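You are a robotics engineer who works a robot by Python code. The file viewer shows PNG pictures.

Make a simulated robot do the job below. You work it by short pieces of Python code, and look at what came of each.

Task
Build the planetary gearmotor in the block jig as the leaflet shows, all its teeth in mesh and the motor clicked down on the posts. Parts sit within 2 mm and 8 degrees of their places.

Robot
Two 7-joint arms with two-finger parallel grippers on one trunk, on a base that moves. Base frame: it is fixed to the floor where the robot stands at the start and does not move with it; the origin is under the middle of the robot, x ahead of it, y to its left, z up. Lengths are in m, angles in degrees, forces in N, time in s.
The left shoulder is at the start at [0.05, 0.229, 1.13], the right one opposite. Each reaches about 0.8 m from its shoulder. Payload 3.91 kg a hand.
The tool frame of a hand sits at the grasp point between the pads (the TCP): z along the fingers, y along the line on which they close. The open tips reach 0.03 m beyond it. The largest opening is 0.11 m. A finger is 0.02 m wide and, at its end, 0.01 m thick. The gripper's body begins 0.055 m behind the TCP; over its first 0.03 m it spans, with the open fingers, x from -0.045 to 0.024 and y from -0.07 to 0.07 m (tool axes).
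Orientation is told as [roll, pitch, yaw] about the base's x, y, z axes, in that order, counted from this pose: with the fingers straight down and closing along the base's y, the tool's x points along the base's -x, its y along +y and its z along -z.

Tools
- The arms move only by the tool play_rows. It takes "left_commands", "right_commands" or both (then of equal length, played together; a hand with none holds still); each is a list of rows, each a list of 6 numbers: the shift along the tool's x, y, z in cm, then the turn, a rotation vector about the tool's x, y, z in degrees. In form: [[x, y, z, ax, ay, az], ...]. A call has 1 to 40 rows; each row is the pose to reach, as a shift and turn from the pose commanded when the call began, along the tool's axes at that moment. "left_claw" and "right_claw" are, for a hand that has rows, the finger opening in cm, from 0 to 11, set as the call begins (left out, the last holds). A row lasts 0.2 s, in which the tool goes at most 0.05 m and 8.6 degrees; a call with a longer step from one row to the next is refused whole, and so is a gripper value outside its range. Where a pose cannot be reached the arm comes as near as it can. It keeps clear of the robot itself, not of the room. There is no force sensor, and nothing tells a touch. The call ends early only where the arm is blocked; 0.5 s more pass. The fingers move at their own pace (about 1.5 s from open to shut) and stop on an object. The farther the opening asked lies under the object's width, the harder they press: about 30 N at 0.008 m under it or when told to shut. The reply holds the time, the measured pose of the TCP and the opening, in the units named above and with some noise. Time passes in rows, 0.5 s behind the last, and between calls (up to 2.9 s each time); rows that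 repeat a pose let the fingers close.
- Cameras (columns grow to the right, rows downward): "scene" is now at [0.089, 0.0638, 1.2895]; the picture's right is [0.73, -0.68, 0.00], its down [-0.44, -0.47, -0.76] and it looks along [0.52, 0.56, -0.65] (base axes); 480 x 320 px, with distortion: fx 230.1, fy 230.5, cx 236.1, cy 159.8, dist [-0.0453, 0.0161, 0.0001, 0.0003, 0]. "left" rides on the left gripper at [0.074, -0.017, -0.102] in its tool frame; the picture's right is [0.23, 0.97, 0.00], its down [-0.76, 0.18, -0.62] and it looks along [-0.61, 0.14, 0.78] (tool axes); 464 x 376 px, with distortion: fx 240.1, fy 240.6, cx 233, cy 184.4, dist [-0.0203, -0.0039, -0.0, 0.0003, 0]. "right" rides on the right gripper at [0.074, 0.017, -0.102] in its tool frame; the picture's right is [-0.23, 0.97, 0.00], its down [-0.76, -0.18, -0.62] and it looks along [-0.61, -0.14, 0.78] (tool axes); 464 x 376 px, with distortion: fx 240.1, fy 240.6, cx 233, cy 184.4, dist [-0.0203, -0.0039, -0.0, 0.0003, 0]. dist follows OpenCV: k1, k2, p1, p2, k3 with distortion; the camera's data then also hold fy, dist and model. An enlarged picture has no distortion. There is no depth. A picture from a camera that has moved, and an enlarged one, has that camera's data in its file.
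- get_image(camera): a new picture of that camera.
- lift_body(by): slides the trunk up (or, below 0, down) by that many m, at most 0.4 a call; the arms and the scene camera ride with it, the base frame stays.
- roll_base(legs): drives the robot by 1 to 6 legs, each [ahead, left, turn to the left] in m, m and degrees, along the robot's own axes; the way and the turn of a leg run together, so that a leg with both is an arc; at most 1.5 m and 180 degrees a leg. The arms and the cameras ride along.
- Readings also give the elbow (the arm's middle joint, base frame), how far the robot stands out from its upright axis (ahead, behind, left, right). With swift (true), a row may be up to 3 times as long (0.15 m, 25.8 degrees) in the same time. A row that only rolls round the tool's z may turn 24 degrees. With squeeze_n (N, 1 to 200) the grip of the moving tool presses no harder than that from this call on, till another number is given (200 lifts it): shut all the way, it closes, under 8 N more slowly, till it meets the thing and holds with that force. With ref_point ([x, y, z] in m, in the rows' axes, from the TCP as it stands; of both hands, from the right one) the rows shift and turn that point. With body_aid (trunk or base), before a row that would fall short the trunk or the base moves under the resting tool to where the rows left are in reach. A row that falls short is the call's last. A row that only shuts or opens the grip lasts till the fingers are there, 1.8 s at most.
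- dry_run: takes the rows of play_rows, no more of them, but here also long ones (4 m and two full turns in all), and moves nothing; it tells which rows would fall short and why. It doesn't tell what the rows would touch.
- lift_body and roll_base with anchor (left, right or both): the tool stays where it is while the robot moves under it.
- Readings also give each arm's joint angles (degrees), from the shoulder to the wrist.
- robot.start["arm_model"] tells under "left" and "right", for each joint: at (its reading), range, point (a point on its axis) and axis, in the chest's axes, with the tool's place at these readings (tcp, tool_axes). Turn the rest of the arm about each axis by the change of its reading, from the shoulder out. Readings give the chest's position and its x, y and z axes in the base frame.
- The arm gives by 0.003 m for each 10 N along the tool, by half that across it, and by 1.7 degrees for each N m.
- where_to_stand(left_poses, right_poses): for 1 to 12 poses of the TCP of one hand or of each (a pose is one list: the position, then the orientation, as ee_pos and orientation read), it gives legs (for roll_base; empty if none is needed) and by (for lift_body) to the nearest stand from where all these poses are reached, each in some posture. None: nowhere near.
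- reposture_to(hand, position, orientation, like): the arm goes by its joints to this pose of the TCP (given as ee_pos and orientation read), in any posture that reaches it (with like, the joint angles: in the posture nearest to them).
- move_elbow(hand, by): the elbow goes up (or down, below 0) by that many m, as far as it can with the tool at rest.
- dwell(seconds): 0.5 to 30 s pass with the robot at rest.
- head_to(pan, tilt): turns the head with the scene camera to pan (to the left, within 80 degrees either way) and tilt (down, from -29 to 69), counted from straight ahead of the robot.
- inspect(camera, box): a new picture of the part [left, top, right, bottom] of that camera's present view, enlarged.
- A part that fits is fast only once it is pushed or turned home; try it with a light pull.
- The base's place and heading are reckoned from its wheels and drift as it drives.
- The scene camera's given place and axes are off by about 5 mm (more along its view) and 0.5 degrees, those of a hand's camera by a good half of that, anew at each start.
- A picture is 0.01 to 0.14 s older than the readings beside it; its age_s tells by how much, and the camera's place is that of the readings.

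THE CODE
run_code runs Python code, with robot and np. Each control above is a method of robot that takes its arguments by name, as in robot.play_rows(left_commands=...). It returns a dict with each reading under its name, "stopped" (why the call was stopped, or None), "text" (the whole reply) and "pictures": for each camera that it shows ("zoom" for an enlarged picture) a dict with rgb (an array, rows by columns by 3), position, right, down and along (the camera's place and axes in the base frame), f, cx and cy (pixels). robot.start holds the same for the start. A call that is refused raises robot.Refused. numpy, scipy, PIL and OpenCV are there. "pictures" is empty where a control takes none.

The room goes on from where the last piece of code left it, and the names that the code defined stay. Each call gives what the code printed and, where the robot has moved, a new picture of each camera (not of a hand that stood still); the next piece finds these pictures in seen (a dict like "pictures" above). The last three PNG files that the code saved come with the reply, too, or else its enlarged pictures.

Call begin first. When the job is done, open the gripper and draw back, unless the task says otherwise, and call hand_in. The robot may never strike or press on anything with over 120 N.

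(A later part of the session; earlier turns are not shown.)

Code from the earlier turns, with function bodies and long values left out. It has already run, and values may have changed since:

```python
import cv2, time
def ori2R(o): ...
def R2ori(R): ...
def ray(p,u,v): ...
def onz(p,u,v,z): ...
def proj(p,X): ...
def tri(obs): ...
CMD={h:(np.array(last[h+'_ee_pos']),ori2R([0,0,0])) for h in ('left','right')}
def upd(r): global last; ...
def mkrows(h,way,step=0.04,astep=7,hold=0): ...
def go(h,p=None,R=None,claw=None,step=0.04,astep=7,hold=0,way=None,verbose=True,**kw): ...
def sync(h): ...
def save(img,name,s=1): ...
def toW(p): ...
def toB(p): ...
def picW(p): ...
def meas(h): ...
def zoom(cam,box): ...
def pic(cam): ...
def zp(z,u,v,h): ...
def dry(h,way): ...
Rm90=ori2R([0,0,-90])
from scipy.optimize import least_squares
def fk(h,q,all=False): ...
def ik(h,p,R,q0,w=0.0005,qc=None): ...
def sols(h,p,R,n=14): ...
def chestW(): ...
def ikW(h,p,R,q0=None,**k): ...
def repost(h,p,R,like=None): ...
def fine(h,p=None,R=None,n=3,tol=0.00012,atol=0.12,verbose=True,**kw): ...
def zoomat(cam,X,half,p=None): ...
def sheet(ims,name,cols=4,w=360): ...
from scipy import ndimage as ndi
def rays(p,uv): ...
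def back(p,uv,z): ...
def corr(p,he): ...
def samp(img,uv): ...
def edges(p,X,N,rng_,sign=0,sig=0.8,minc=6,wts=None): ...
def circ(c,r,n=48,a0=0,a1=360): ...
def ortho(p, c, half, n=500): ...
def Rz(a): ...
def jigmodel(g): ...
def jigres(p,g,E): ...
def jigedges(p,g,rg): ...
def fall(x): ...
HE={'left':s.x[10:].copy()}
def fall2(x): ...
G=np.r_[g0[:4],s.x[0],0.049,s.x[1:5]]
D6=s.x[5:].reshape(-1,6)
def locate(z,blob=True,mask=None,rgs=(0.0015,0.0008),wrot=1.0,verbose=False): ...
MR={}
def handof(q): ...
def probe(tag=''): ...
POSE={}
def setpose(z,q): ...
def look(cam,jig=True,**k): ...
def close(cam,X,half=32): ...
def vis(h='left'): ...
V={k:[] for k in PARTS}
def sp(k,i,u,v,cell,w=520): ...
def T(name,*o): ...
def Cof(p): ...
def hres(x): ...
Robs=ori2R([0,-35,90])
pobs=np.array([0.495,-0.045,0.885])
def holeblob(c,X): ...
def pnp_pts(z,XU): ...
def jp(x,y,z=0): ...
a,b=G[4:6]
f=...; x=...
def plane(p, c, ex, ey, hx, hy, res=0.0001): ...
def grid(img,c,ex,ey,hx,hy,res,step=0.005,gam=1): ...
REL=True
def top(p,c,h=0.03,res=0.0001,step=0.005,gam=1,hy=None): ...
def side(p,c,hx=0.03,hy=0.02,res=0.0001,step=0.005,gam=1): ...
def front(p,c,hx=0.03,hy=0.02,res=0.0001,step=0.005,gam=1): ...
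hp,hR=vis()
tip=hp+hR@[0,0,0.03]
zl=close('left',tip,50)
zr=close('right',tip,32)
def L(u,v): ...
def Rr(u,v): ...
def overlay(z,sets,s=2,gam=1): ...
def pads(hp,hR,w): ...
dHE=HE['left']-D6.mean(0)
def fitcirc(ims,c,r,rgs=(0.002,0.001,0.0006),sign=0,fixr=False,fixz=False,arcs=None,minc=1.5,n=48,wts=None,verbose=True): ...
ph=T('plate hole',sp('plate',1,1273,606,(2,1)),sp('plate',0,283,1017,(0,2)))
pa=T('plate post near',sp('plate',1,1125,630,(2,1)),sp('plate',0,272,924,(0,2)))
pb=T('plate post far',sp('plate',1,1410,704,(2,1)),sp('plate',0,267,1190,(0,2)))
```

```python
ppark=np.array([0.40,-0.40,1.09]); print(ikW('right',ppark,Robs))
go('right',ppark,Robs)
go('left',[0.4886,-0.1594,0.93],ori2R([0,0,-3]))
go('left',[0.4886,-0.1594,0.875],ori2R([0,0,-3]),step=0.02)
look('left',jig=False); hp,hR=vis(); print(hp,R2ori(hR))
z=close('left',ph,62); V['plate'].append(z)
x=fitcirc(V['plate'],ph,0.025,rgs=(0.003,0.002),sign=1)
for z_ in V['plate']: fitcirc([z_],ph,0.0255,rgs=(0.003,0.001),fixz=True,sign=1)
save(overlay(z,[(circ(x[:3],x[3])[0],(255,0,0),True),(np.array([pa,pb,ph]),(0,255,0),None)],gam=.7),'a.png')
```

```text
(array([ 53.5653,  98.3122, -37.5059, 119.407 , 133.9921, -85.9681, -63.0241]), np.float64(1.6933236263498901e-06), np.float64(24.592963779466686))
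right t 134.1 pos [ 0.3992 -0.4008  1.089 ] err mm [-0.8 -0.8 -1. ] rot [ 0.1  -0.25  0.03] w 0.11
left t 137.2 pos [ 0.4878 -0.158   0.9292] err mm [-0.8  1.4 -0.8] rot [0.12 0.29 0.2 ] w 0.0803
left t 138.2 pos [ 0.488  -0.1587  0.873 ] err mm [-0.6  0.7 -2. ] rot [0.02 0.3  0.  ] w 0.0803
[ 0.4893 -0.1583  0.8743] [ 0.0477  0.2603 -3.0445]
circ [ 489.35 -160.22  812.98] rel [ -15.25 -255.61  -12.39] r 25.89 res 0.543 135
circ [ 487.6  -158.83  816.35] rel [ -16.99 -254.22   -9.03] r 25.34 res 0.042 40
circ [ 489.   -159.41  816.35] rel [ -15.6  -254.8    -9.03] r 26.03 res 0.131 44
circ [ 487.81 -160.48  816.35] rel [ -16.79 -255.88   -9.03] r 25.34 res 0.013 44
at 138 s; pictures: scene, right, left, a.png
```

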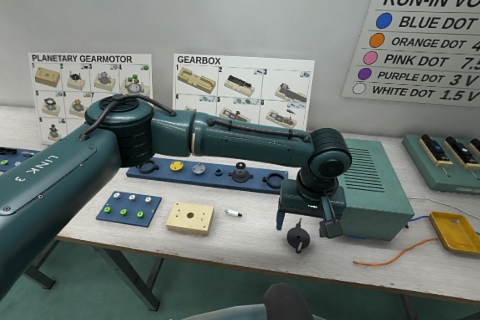

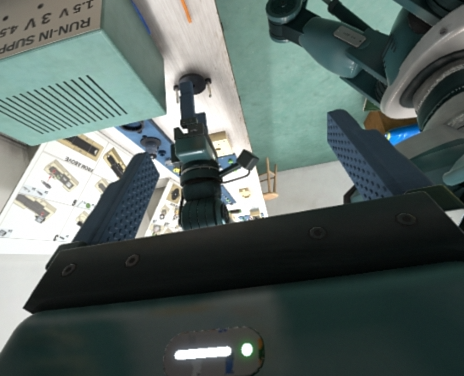

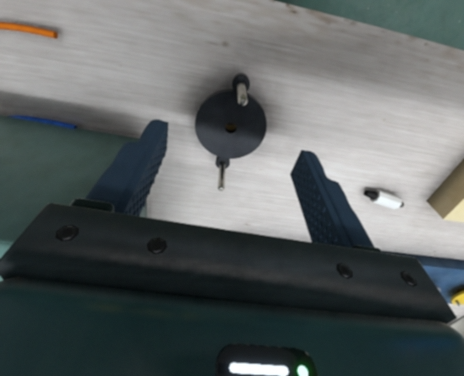

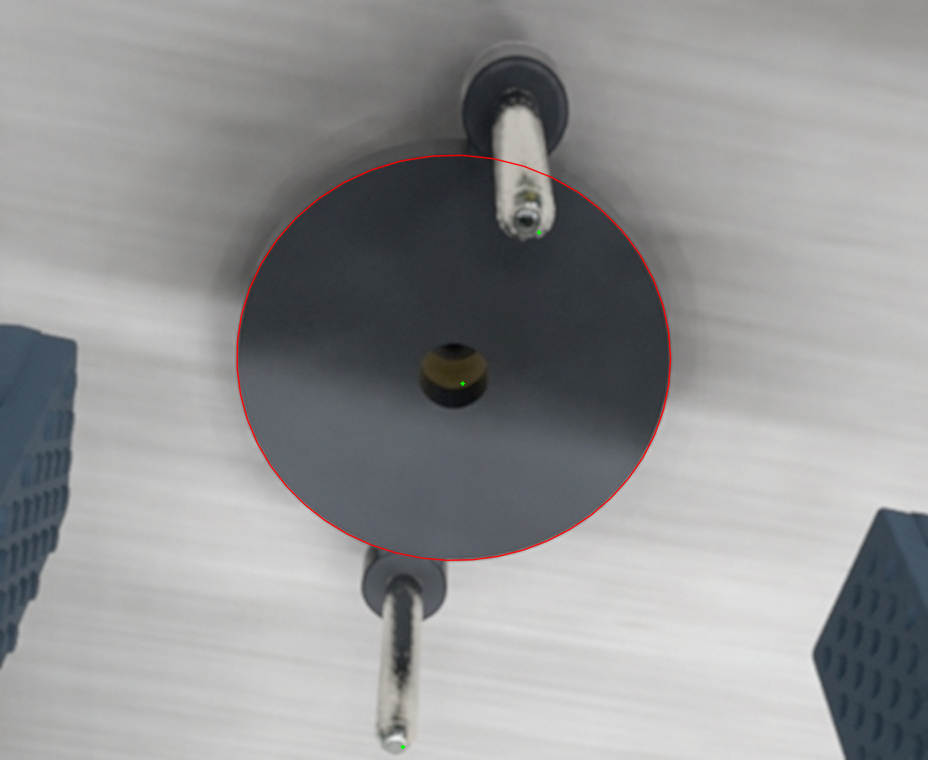

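```python
def inhand(X,h='left'):
    hp,hR=vis(h); return (np.array(X)-hp)@hR
go('left',[0.4873,-0.1610,0.843],ori2R([0,-0.25,-3]),claw=6.4,step=0.008,hold=2)
look('left',jig=False); hp,hR=vis(); print(hp,R2ori(hR))
z=close('left',[0.488,-0.16,0.822],75)
x=fitcirc([z],[0.488,-0.16,0.816],0.02534,rgs=(0.002,0.001,0.0006),sign=1,fixr=True,arcs=[[(-160,-20),(20,160)]]); print(inhand(x[:3])*1000)
S=pic('scene'); zs=zoomat('scene',[[0.488,-0.16,0.825]],27)
save(np.hstack([overlay(z,[(circ(x[:3],x[3])[0],(255,0,0),True)]+pads(hp,hR,0.064),gam=.7)[:640],cv2.resize(zs['rgb'],(960,640))]),'a.png')
```

```text
left t 139.6 pos [ 0.4864 -0.1611  0.842 ] err mm [-0.9 -0.1 -1. ] rot [0.2  0.04 0.1 ] w 0.0642
[ 0.4864 -0.1606  0.842 ] [ 0.2794 -0.2585 -3.0313]
circ [ 486.94 -160.98  815.39] rel [ -17.66 -256.37   -9.99] r 25.34 res 0.032 36
[-0.489  -0.5223 26.6344]
at 140 s; pictures: scene, left, a.png
```

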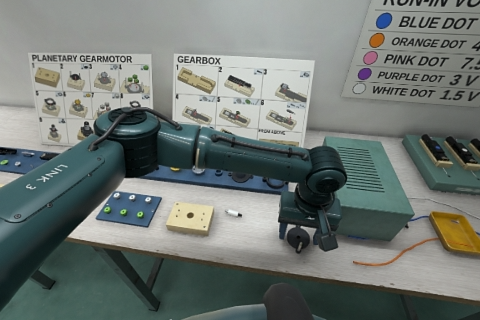

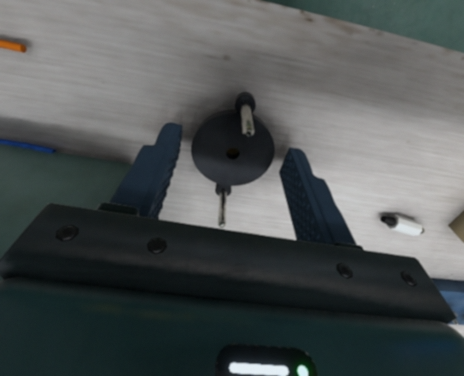

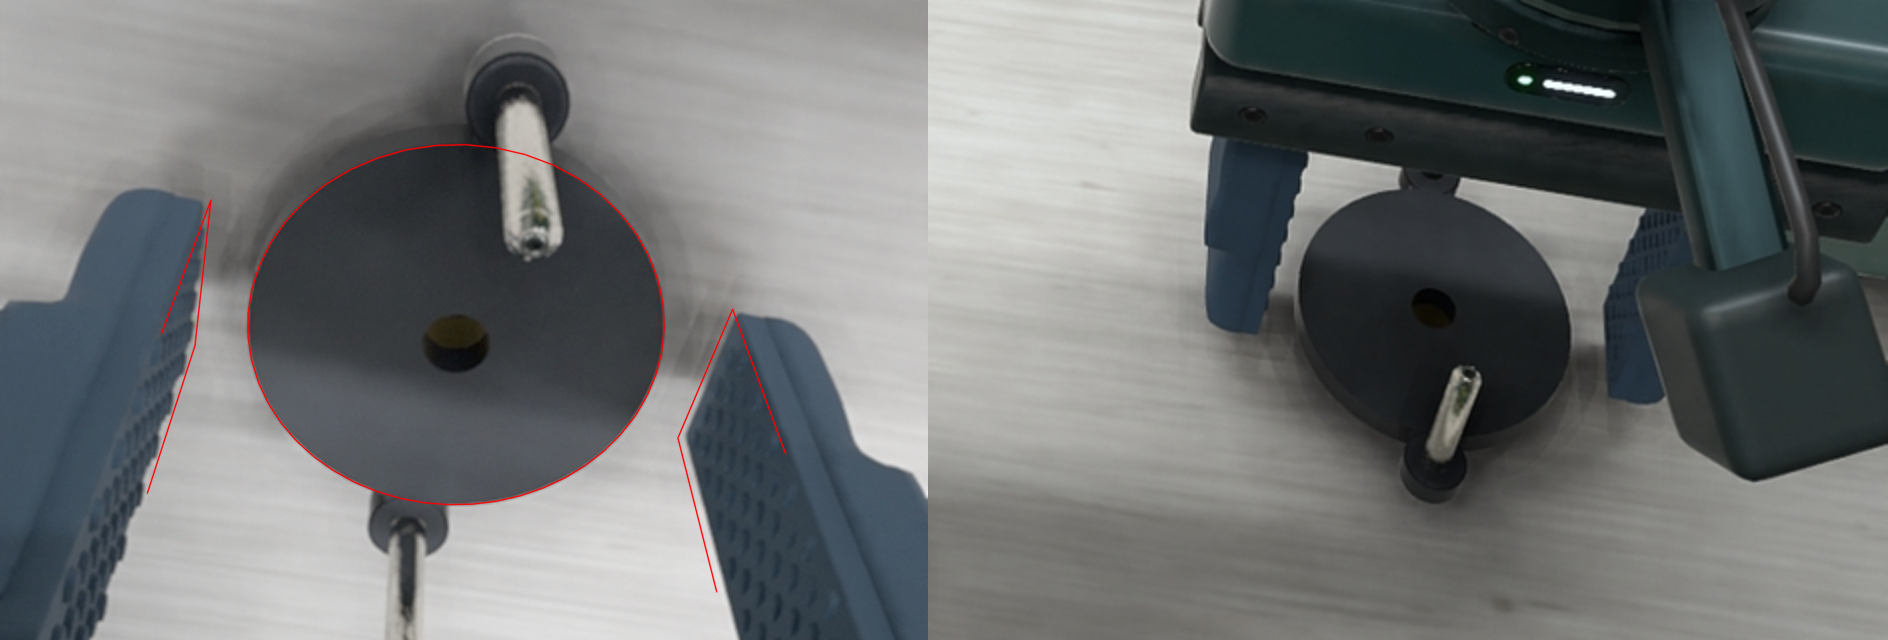

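```python
go('left',CMD['left'][0]+[0,-0.0003,-0.001])
go('left',claw=0,squeeze_n=20,hold=3)
look('left',jig=False); z=close('left',[0.488,-0.16,0.822],75)
x=fitcirc([z],[0.487,-0.161,0.8155],0.02534,rgs=(0.002,0.001,0.0006),sign=1,fixr=True,arcs=[[(-160,-110),(-70,-20),(20,70),(110,160)]]); print(inhand(x[:3])*1000)
go('left',CMD['left'][0]+[0,0,0.06],step=0.012)
look('left',jig=False); hp,hR=vis(); z2=close('left',hp+hR@[0,0,0.02],75)
save(np.hstack([overlay(z,[],gam=.7),overlay(z2,[],gam=.7)]),'a.png')
```

```text
left t 139.9 pos [ 0.4864 -0.161   0.8421] err mm [-0.9  0.3  0.1] rot [0.1  0.04 0.1 ] w 0.0642
left t 141.5 pos [ 0.4866 -0.1609  0.8418] err mm [-0.7  0.4 -0.2] rot [0.1  0.04 0.1 ] w 0.0508
circ [ 486.98 -160.79  815.46] rel [ -17.61 -256.18   -9.91] r 25.34 res 0.02 24
[-0.2807 -0.3558 26.3717]
left t 143.0 pos [ 0.4873 -0.1621  0.9022] err mm [ 0.  -0.8  0.2] rot [0.1  0.04 0.1 ] w 0.0508
at 143 s; pictures: scene, left, a.png
```

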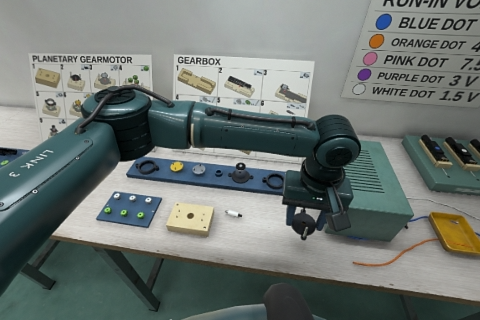

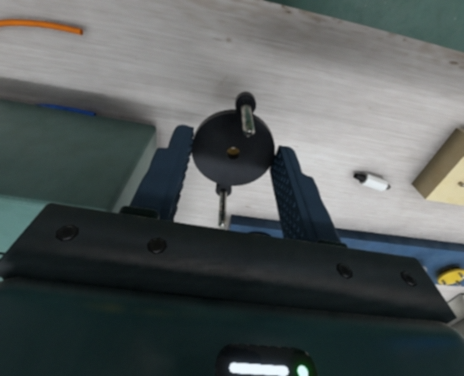

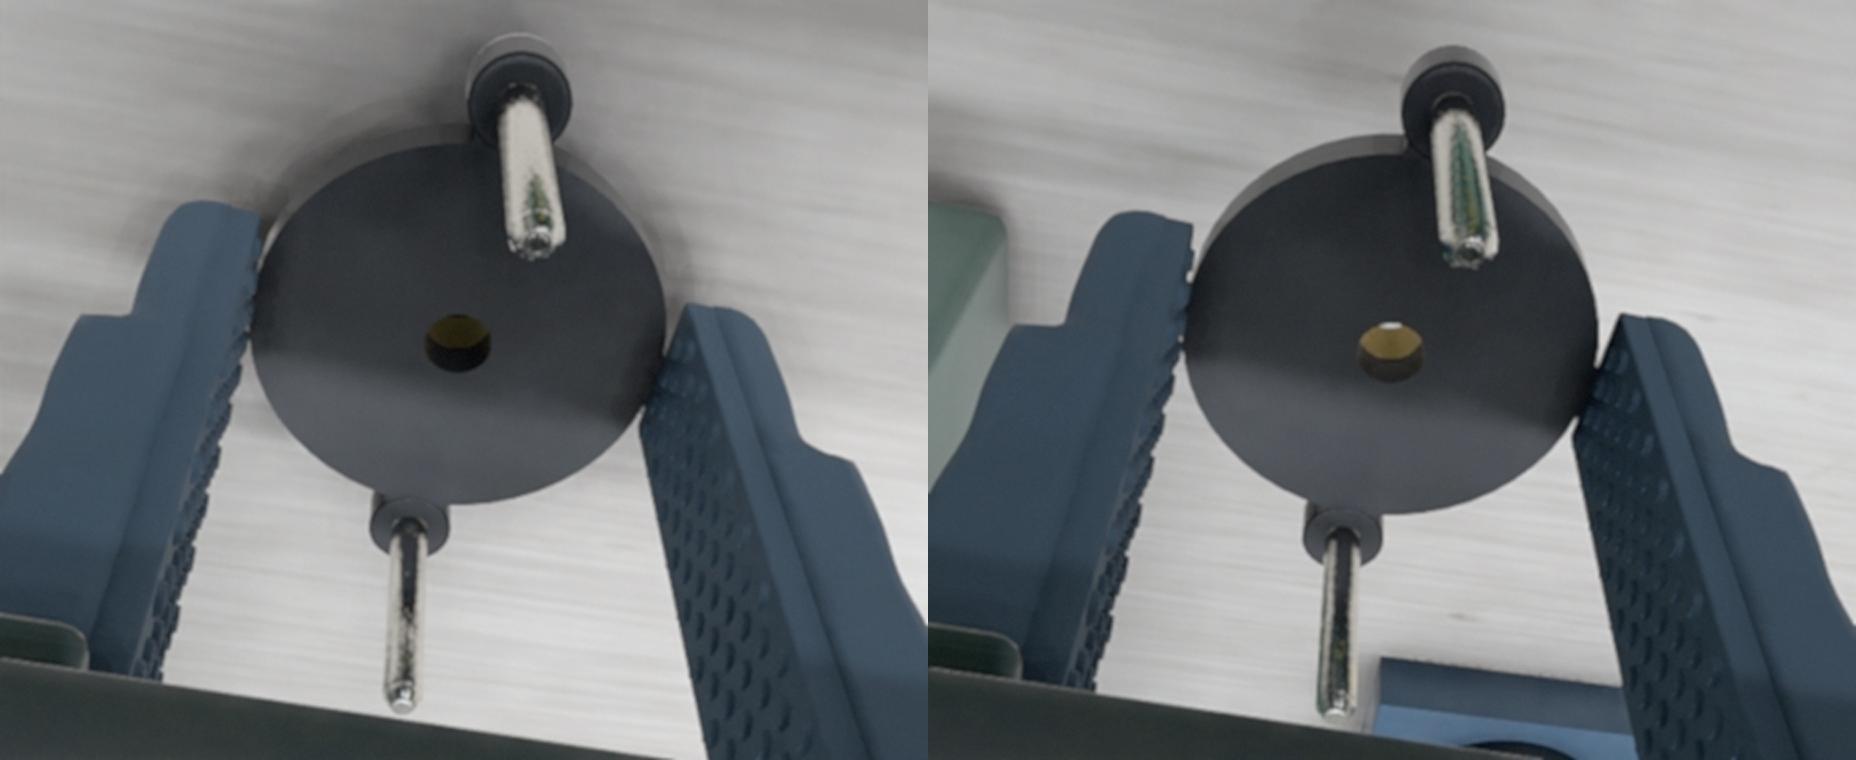

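```python
def isjig(c):
    return (c[...,0]-c[...,2]>18)&(c[...,1]-c[...,2]>12)&(c[...,0]>85)&(c[...,2]>0.42*c[...,0])&(c[...,0]>=c[...,1]-3)
def jigedges(p,g,rg):
    out=[]; img=p['rgb'].astype(float)
    for k,(X,N) in enumerate(jigmodel(g)):
        r_=rg if k<5 else min(rg,0.0008)
        uv,idx=edges(p,X,N,r_,minc=2.0)
        if len(idx):
            sg=-1 if k<4 else 1
            ok=isjig(samp(img,proj(p,X[idx]+sg*N[idx]*(r_+0.0004))))
            ok&=isjig(samp(img,proj(p,back(p,uv,g[2])+sg*N[idx]*0.0007)))
            if k<5:
                o=samp(img,proj(p,back(p,uv,g[2])-sg*N[idx]*0.0008))
                ok&=(o.mean(1)>75)|isjig(o*2) if k==4 else (o.mean(1)>70)
            uv=uv[ok]
        out.append(uv)
    return out
def coarse(c,rg=0.004):
    img=ndi.gaussian_filter(c['rgb'].astype(float),[1.2,1.2,0]); F=jigmodel(G)
    X=np.vstack([f[0] for f in F]); N=np.vstack([f[1] for f in F]); sg=np.concatenate([np.full(len(f[0]),-1 if k<4 else 1) for k,f in enumerate(F)])[:,None]
    best=(-1,None); H,W=img.shape[:2]
    for dx in np.arange(-rg,rg+1e-9,0.0004):
        for dy in np.arange(-rg,rg+1e-9,0.0004):
            d=np.array([dx,dy,0]); ua=proj(c,X+d+sg*N*0.0005); a=samp(img,ua); b=samp(img,proj(c,X+d-sg*N*0.0005))
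            ins=(ua[:,0]>0)&(ua[:,1]>0)&(ua[:,0]<W)&(ua[:,1]<H)
            sc=np.sum(np.minimum(np.linalg.norm(a-b,axis=1),30)*isjig(a)*ins)
            if sc>best[0]: best=(sc,d)
    return best[1]
def locate(z,mask=None,rgs=(0.0013,0.0008,0.0006),wrot=1.0,verbose=False,blob=None,crs=0.004):
    c=corr(z,HE[z['cam']]); d=coarse(c,crs); c['position']=c['position']-d
    x=np.zeros(6)
    for rg in rgs:
        E=jigedges(corr(c,x),G,rg)
        if mask is not None: E=[e if k in mask else e[:0] for k,e in enumerate(E)]
        s=least_squares(lambda x:np.r_[jigres(corr(c,x),G,E),x[:3]*1000*0.05,x[3:]*57.3*wrot],x,loss='cauchy',f_scale=0.1,x_scale=1e-3); x=s.x
    q=corr(c,x); q['q']=(round(float(np.median(np.abs(s.fun))),3),[len(e) for e in E]); q['E']=E
    if verbose: print('locate',z['cam'],q['q'],np.round(d*1000,1),np.round(x*[1000,1000,1000,57.3,57.3,57.3],2))
    return q
def jigov(cam,s=1.5):
    q=POSE[cam]['jz']; return overlay(q,[(f[0],(255,0,0),k>3) for k,f in enumerate(jigmodel(G))]+[(back(q,e,G[2]),(0,0,255),None) for e in q['E'] if len(e)],s=s)
def rel(X): return np.round((np.array(X)-G[:3])*1000,2)
RJ=ori2R([0,0,-90.7])
go('left',way=[([0.495,-0.10,0.93],ori2R([0,0,-20])),([G[0],G[1],0.93],RJ),([G[0],G[1],0.885],RJ)],step=0.03)
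go('right',way=[(pobs+[-0.06,-0.12,0.15],Robs),(pobs,Robs)],step=0.03,hold=1)
look('left',verbose=True); look('right',verbose=True,wrot=0.3)
hp,hR=vis(); print(rel(hp),R2ori(hR))
c0=hp+hR@[0,0,0.0264]
zl=close('left',c0,70); zr=close('right',c0+[0,0,0.0],42)
save(np.hstack([jigov('left'),jigov('right')]),'a.png')
save(np.hstack([overlay(zl,[],gam=.7),overlay(zr,[],gam=.7)]),'b.png')
```

```text
left t 146.6 pos [0.5041 0.0953 0.8843] err mm [-0.5 -0.1 -0.7] rot [0.  0.2 0.1] w 0.0508
right t 150.4 pos [ 0.4945 -0.0438  0.8851] err mm [-0.5  1.2  0.1] rot [-0.2 -0.   0.2] w 0.11
locate left (0.046, [16, 13, 24, 14, 0, 13, 10]) [ 0.  -1.2  0. ] [ 0.21 -0.85  1.16 -0.19 -0.09  0.07]
locate right (0.044, [20, 24, 12, 24, 34, 14, 14]) [-0.4  2.4  0. ] [ 0.23 -0.12  1.85 -0.   -0.02  0.04]
[ 0.73  0.86 59.52] [ -0.2137  -0.1548 -90.7543]
at 150 s; pictures: scene, right, left, a.png, b.png
```

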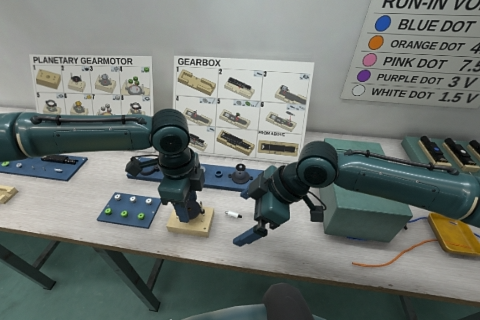

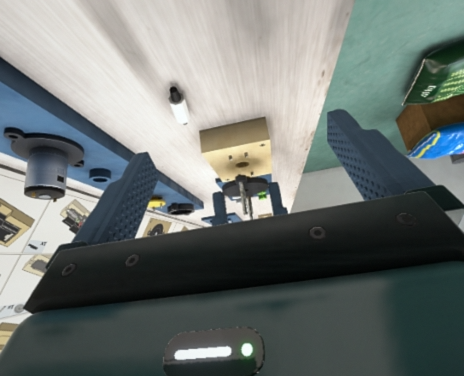

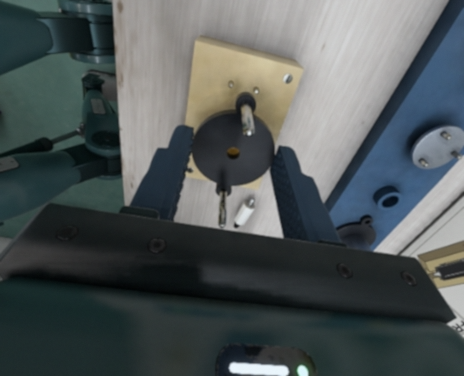

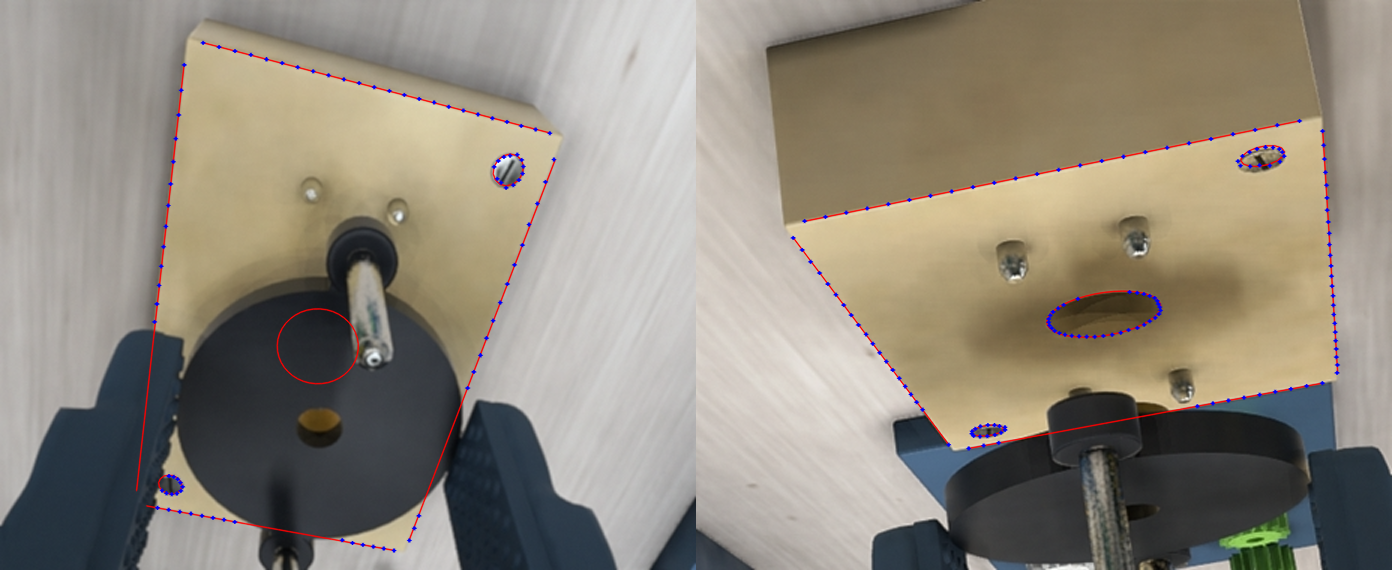

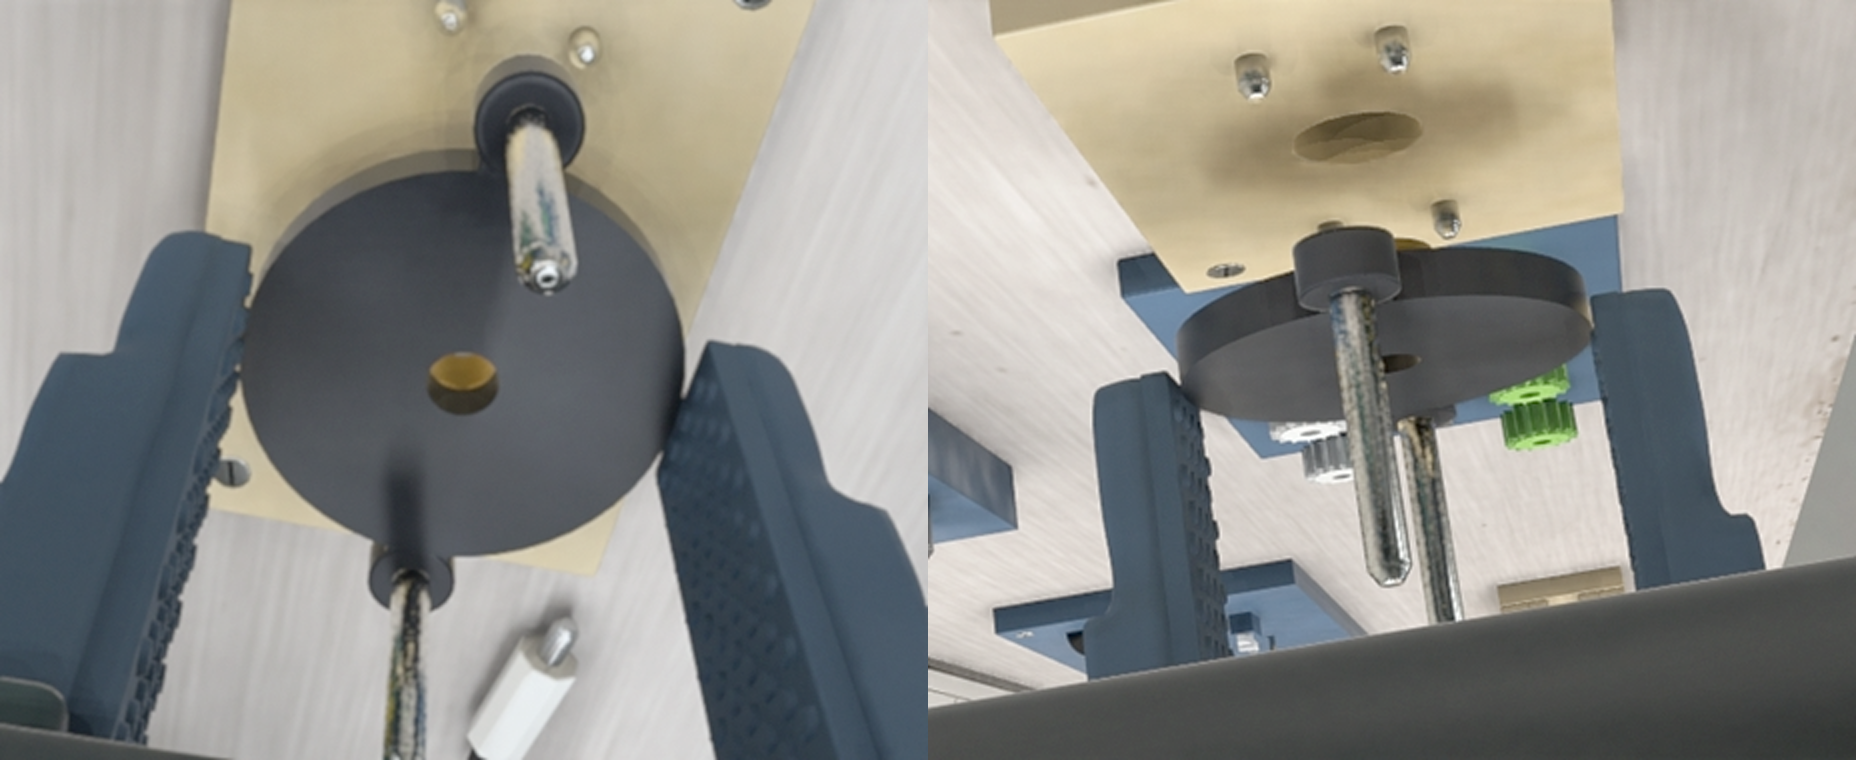

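```python
x=fitcirc([zl,zr],c0,0.0254,rgs=(0.0012,0.0008,0.0005),arcs=[[(-60,-15),(15,60),(120,165),(195,240)],[(20,55),(125,160),(-60,-20),(200,240)]],minc=1.0)
xh=fitcirc([zl],x[:3],0.004,rgs=(0.001,0.0005),fixz=True)
ea=fitcirc([zl],x[:3]+[0,0.031,0.003],0.0053,rgs=(0.0015,0.0008),fixz=True,arcs=[[(-30,210)]])
eb=fitcirc([zl,zr],x[:3]+[0,-0.031,0.003],0.0053,rgs=(0.0015,0.0008,0.0005),arcs=[[(150,240),(300,390)],[(180,360)]],minc=1.0)
sets=[(circ(k[:3],k[3])[0],(255,0,0),True) for k in(x,xh,ea,eb)]
save(np.hstack([overlay(zl,sets,gam=.7),overlay(zr,sets,gam=.7)]),'b.png')
print(inhand(x[:3])*1000)
```

```text
circ [504.85  95.92 858.53] rel [ 0.25  0.53 33.15] r 25.32 res 0.049 35
circ [504.84  95.96 858.53] rel [ 0.25  0.57 33.15] r 4.15 res 0.031 48
circ [504.65 127.37 861.53] rel [ 0.06 31.98 36.15] r 5.48 res 0.017 32
circ [504.31  64.72 861.86] rel [ -0.28 -30.68  36.49] r 5.08 res 0.177 38
[-0.2651 -0.3785 26.3689]
at 150 s; pictures: b.png
```

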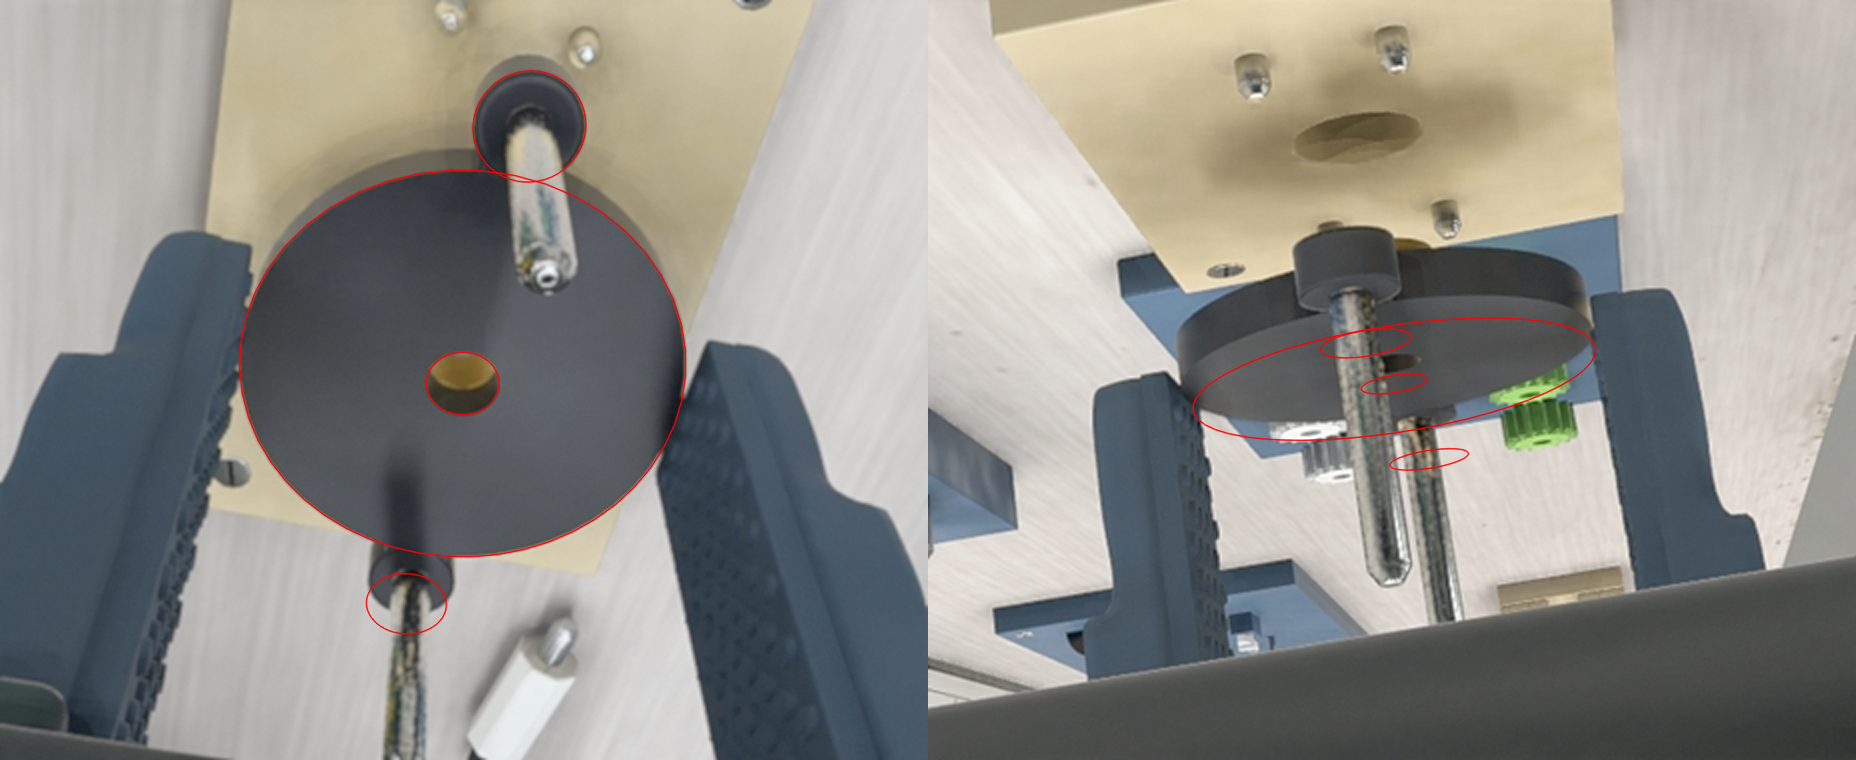

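```python
def L(u,v,s=2): return (zl,(u+.5)/s-.5,(v+.5)/s-.5)
def Rr(u,v,s=2): return (zr,(u+.5)/s-.5-464,(v+.5)/s-.5)
def TT(n,*o):
    X,r=tri(o); print(n,'rel',rel(X),'hand',np.round(inhand(X)*1000,2),np.round(np.array(r)*1000,2)); return X
h=TT('hole',L(463,383),Rr(1388,363))
eB=TT('earB',L(411,579),Rr(1348,288))
TT('fin +x -y corner',L(658,475),Rr(1172,373))
x=fitcirc([zl,zr],h,0.0258,rgs=(0.0008,0.0005),arcs=[[(-60,-15),(15,60),(120,165),(195,240)],[(20,55),(125,160),(-60,-20),(200,240)]],minc=1.0)
sets=[(circ(k[:3],k[3])[0],(255,0,0),True) for k in(x,)]+pads(hp,hR,0.0508)
save(np.hstack([overlay(zl,sets,gam=.7),overlay(zr,sets,gam=.7)]),'b.png')
```

```text
hole rel [ 0.52 -0.73 30.76] hand [-1.52 -0.08 28.76] [0.09 0.09]
earB rel [  0.47 -31.78  30.15] hand [-32.56   0.28  29.46] [0.1 0.1]
fin +x -y corner rel [26.62 -9.04 29.59] hand [-9.48 26.13 29.85] [0.5 0.5]
circ [505.16  94.5  856.14] rel [ 0.56 -0.89 30.77] r 25.81 res 0.054 42
at 150 s; pictures: b.png
```

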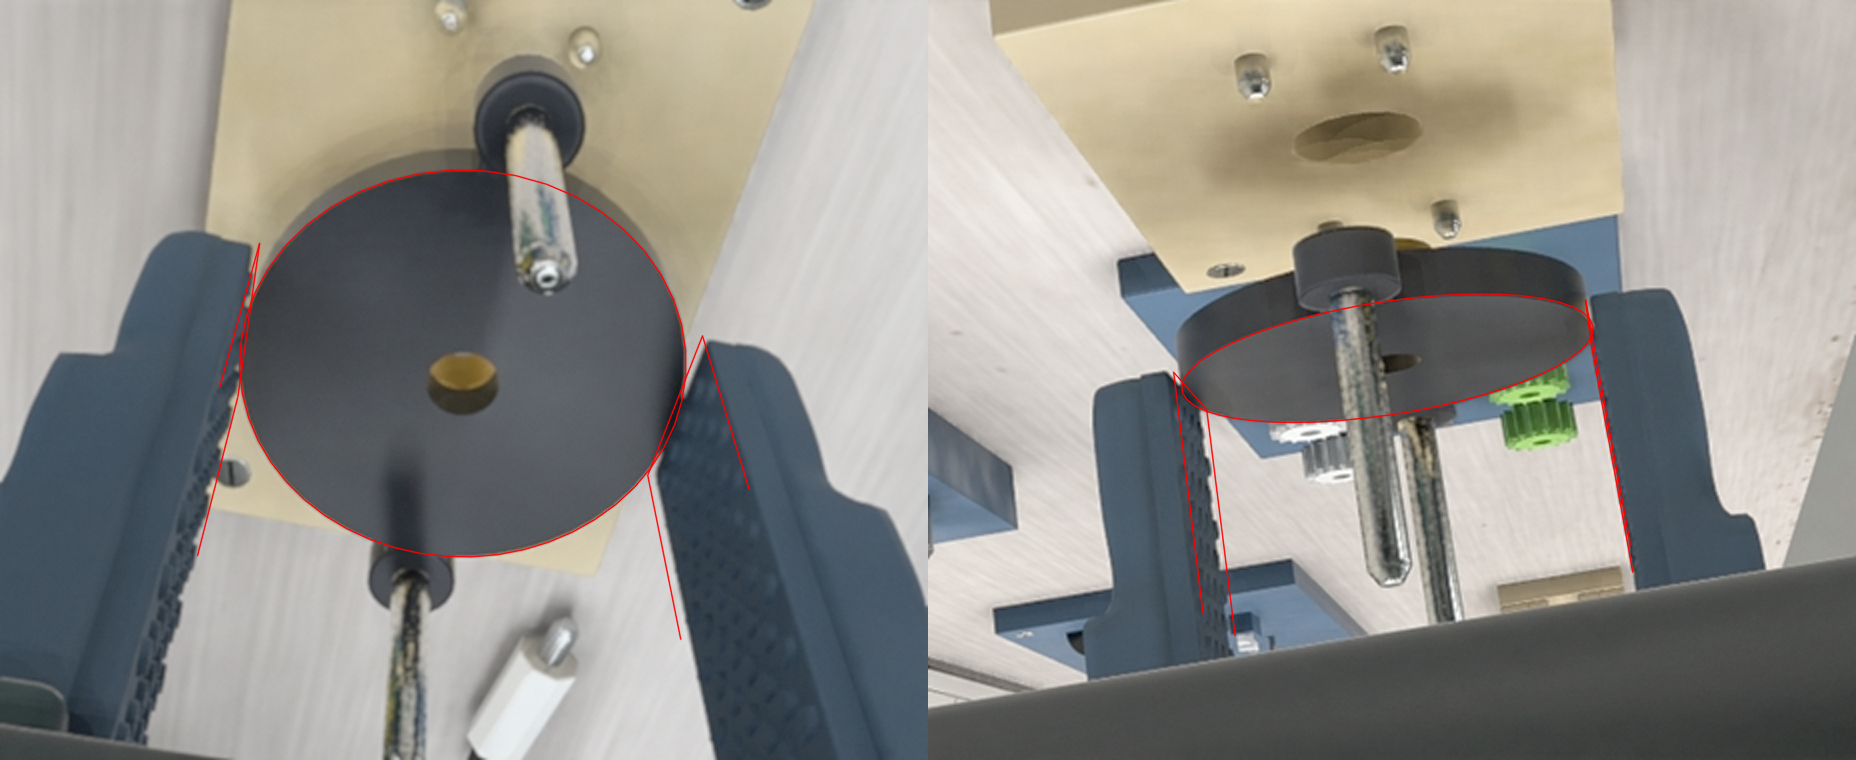

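```python
IH=inhand(x[:3])
def mv(d,dyaw=0,**k):
    k.setdefault('verbose',False); k.setdefault('step',0.005)
    return go('left',CMD['left'][0]+np.array(d)/1000,Rz(dyaw)@CMD['left'][1],**k)
def both():
    look('left'); look('right',wrot=0.3)
def mplate():
    global zl,zr,hp,hR
    both(); hp,hR=vis(); c0=hp+hR@IH
    zl=close('left',c0,62); zr=close('right',c0,42)
    x=fitcirc([zl,zr],c0,0.02581,rgs=(0.001,0.0006),arcs=[[(-60,-15),(15,60),(120,165),(195,240)],[(20,55),(125,160),(-60,-20),(200,240)]],minc=1.0,verbose=False)
    print('plate',rel(x[:3]),'r',round(x[3]*1000,2),'pred',rel(c0),'ori',np.round(R2ori(hR),2))
    return x
mv([-0.56,0.85,-15],-0.4); x=mplate()
for i in range(3):
    e=rel(x[:3])
    if np.hypot(*e[:2])<0.3: break
    mv([-e[0],-e[1],0]); x=mplate()
sets=[(circ(x[:3],x[3])[0],(255,0,0),True)]
save(np.hstack([overlay(zl,sets,gam=.7),overlay(zr,sets,gam=.7)]),'b.png')
```

```text
plate [-0.96  0.5  16.86] r 25.81 pred [-0.94  0.45 16.79] ori [ -0.33  -0.05 -91.33]
plate [ 0.3  -0.08 16.57] r 25.81 pred [ 0.32 -0.16 16.47] ori [ -0.29  -0.09 -91.24]
plate [ 0.25 -0.23 16.65] r 25.82 pred [ 0.27 -0.29 16.57] ori [ -0.26  -0.09 -91.25]
plate [-0.69 -0.63 16.6 ] r 25.81 pred [-0.71 -0.63 16.58] ori [ -0.29  -0.11 -91.33]
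at 153 s; pictures: scene, left, b.png
```

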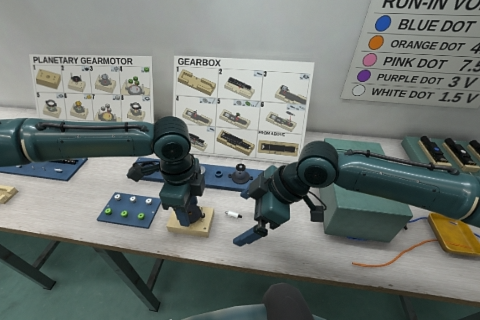

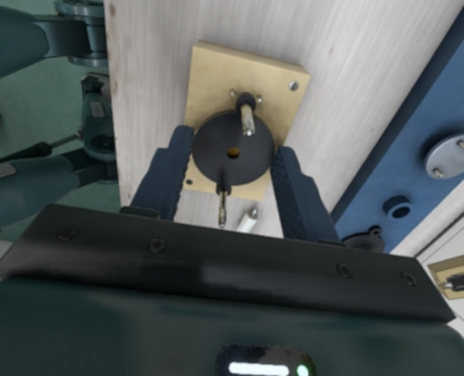

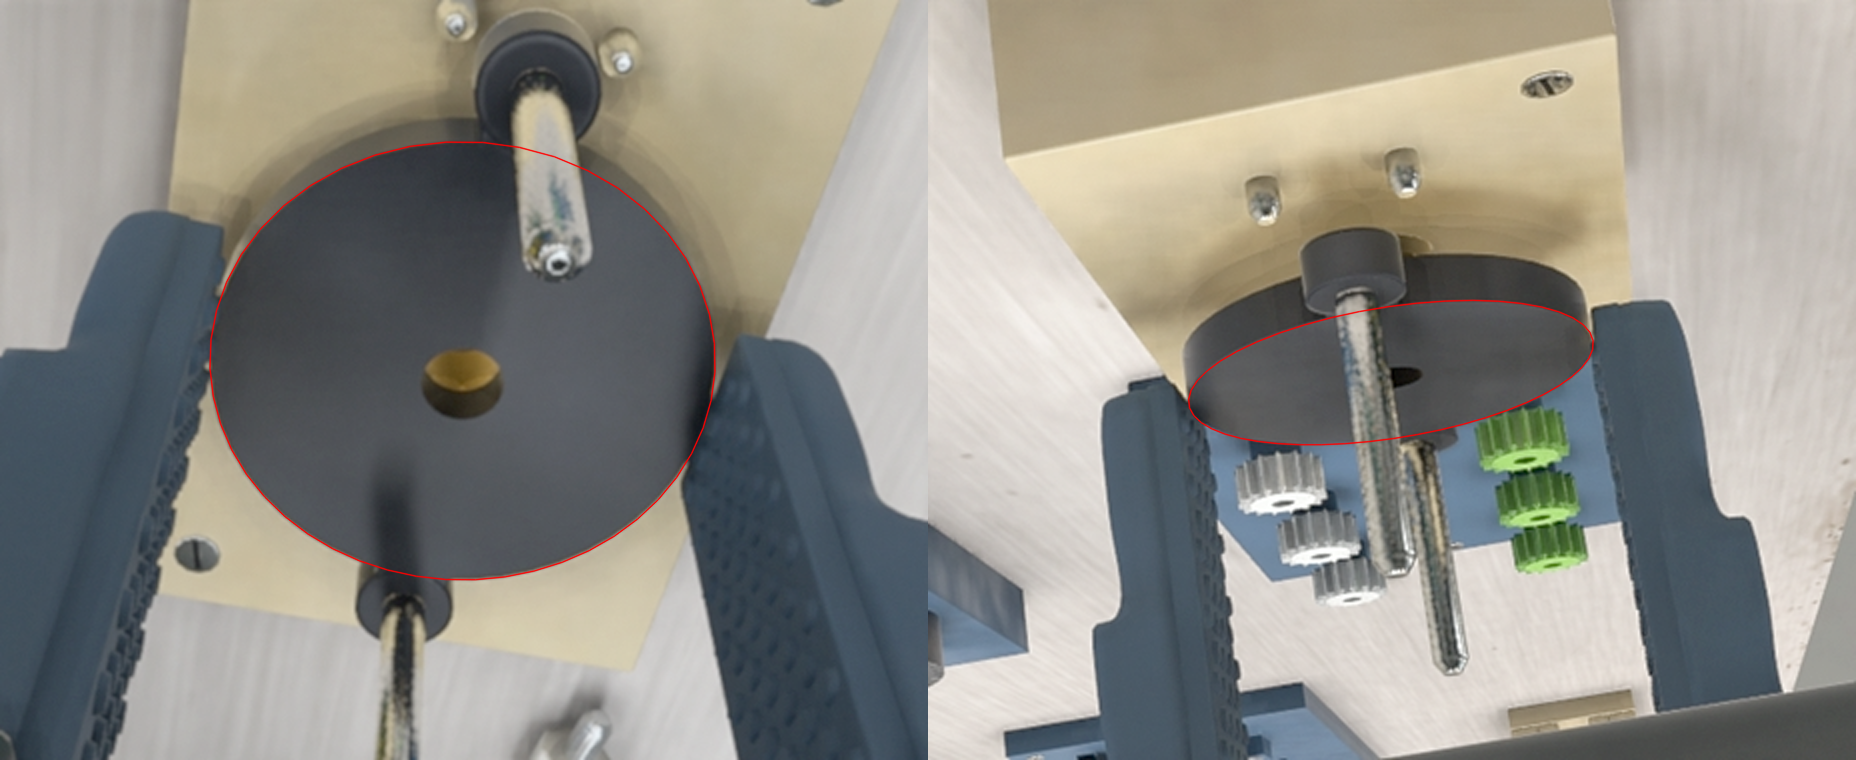

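```python
for i in range(3):
    e=rel(x[:3]); mv([-0.6*e[0],-0.6*e[1],-2]); x=mplate()
sets=[(circ(x[:3],x[3])[0],(255,0,0),True)]
save(np.hstack([overlay(zl,sets,gam=.7),overlay(zr,sets,gam=.7)]),'b.png')
```

```text
plate [ 0.04  0.62 14.46] r 25.79 pred [ 0.07  0.55 14.35] ori [ -0.34  -0.13 -91.27]
plate [ 0.26 -0.24 12.17] r 25.77 pred [ 0.31 -0.33 12.  ] ori [ -0.34  -0.12 -91.26]
plate [-0.5  -0.43 11.04] r 25.8 pred [-0.47 -0.54 10.98] ori [ -0.21  -0.11 -91.27]
at 154 s; pictures: scene, left, b.png
```

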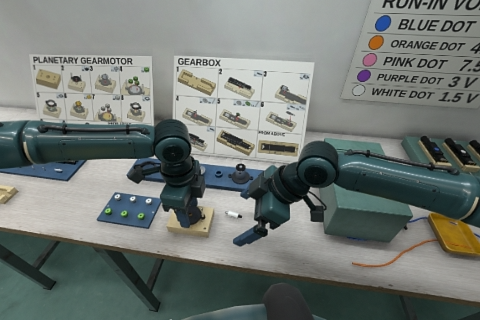

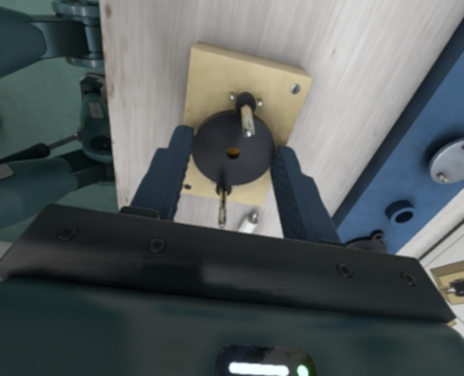

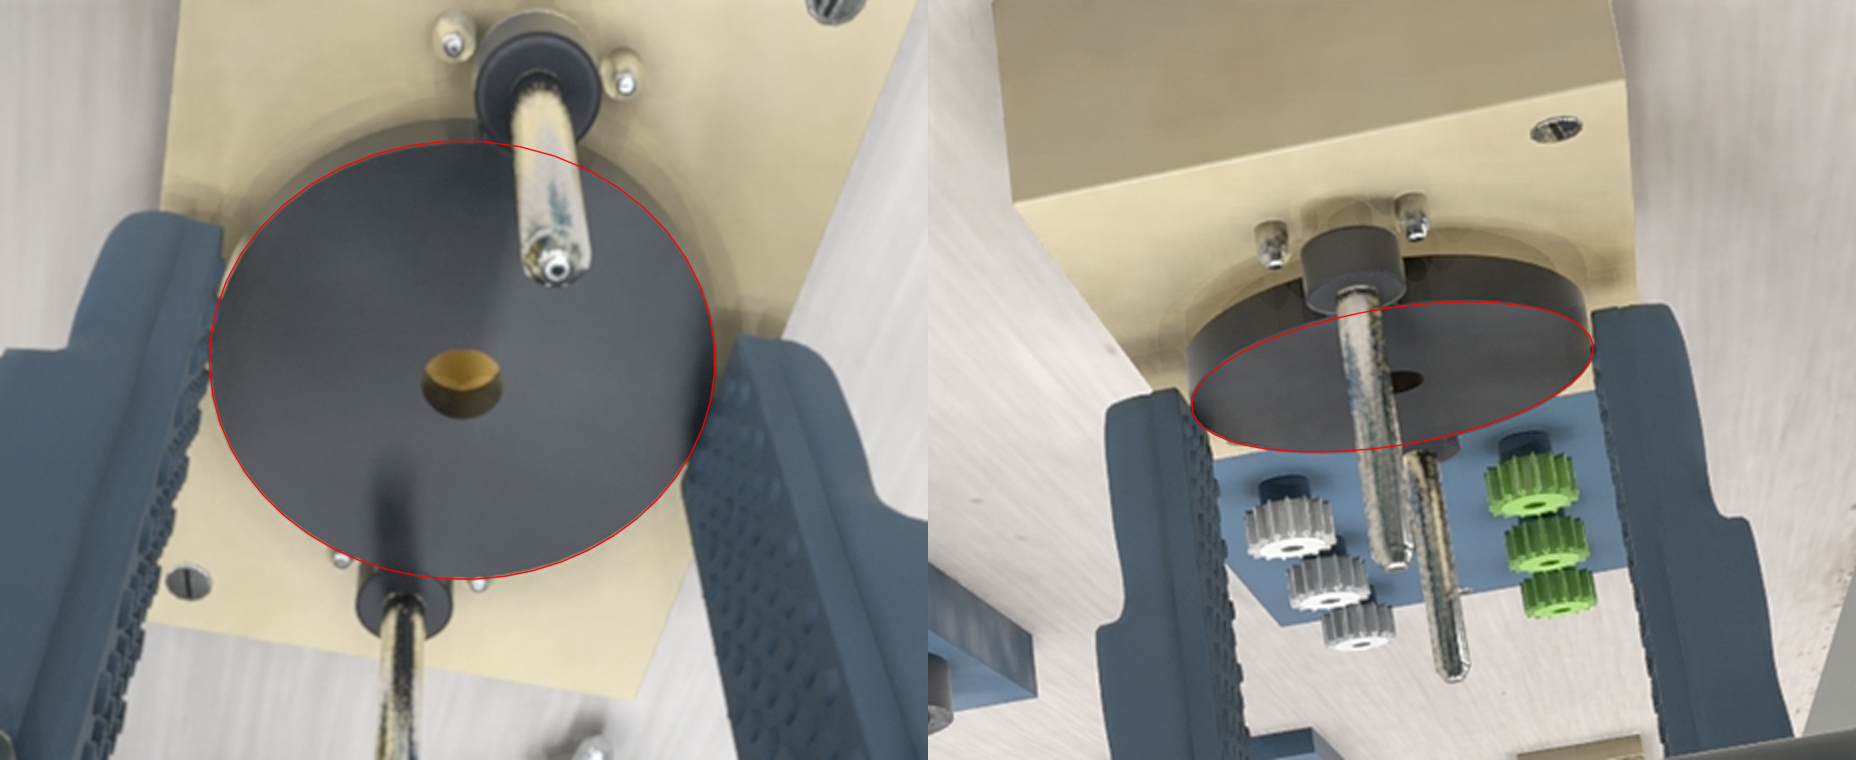

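```python
for i in range(3):
    e=rel(x[:3]); mv([-0.6*e[0],-0.6*e[1],-1.8]); x=mplate()
sets=[(circ(x[:3],x[3])[0],(255,0,0),True)]
save(np.hstack([overlay(zl,sets,gam=.7),overlay(zr,sets,gam=.7)]),'b.png')
```

```text
plate [-0.48 -0.42  8.74] r 25.81 pred [-0.47 -0.46  8.79] ori [ -0.25  -0.03 -91.28]
plate [-0.45  0.19  7.14] r 25.8 pred [-0.43  0.13  7.13] ori [ -0.24  -0.12 -91.27]
plate [ 0.48 -0.11  6.18] r 25.81 pred [ 0.37 -0.1   6.08] ori [ -0.35  -0.1  -91.25]
at 156 s; pictures: scene, left, b.png
```

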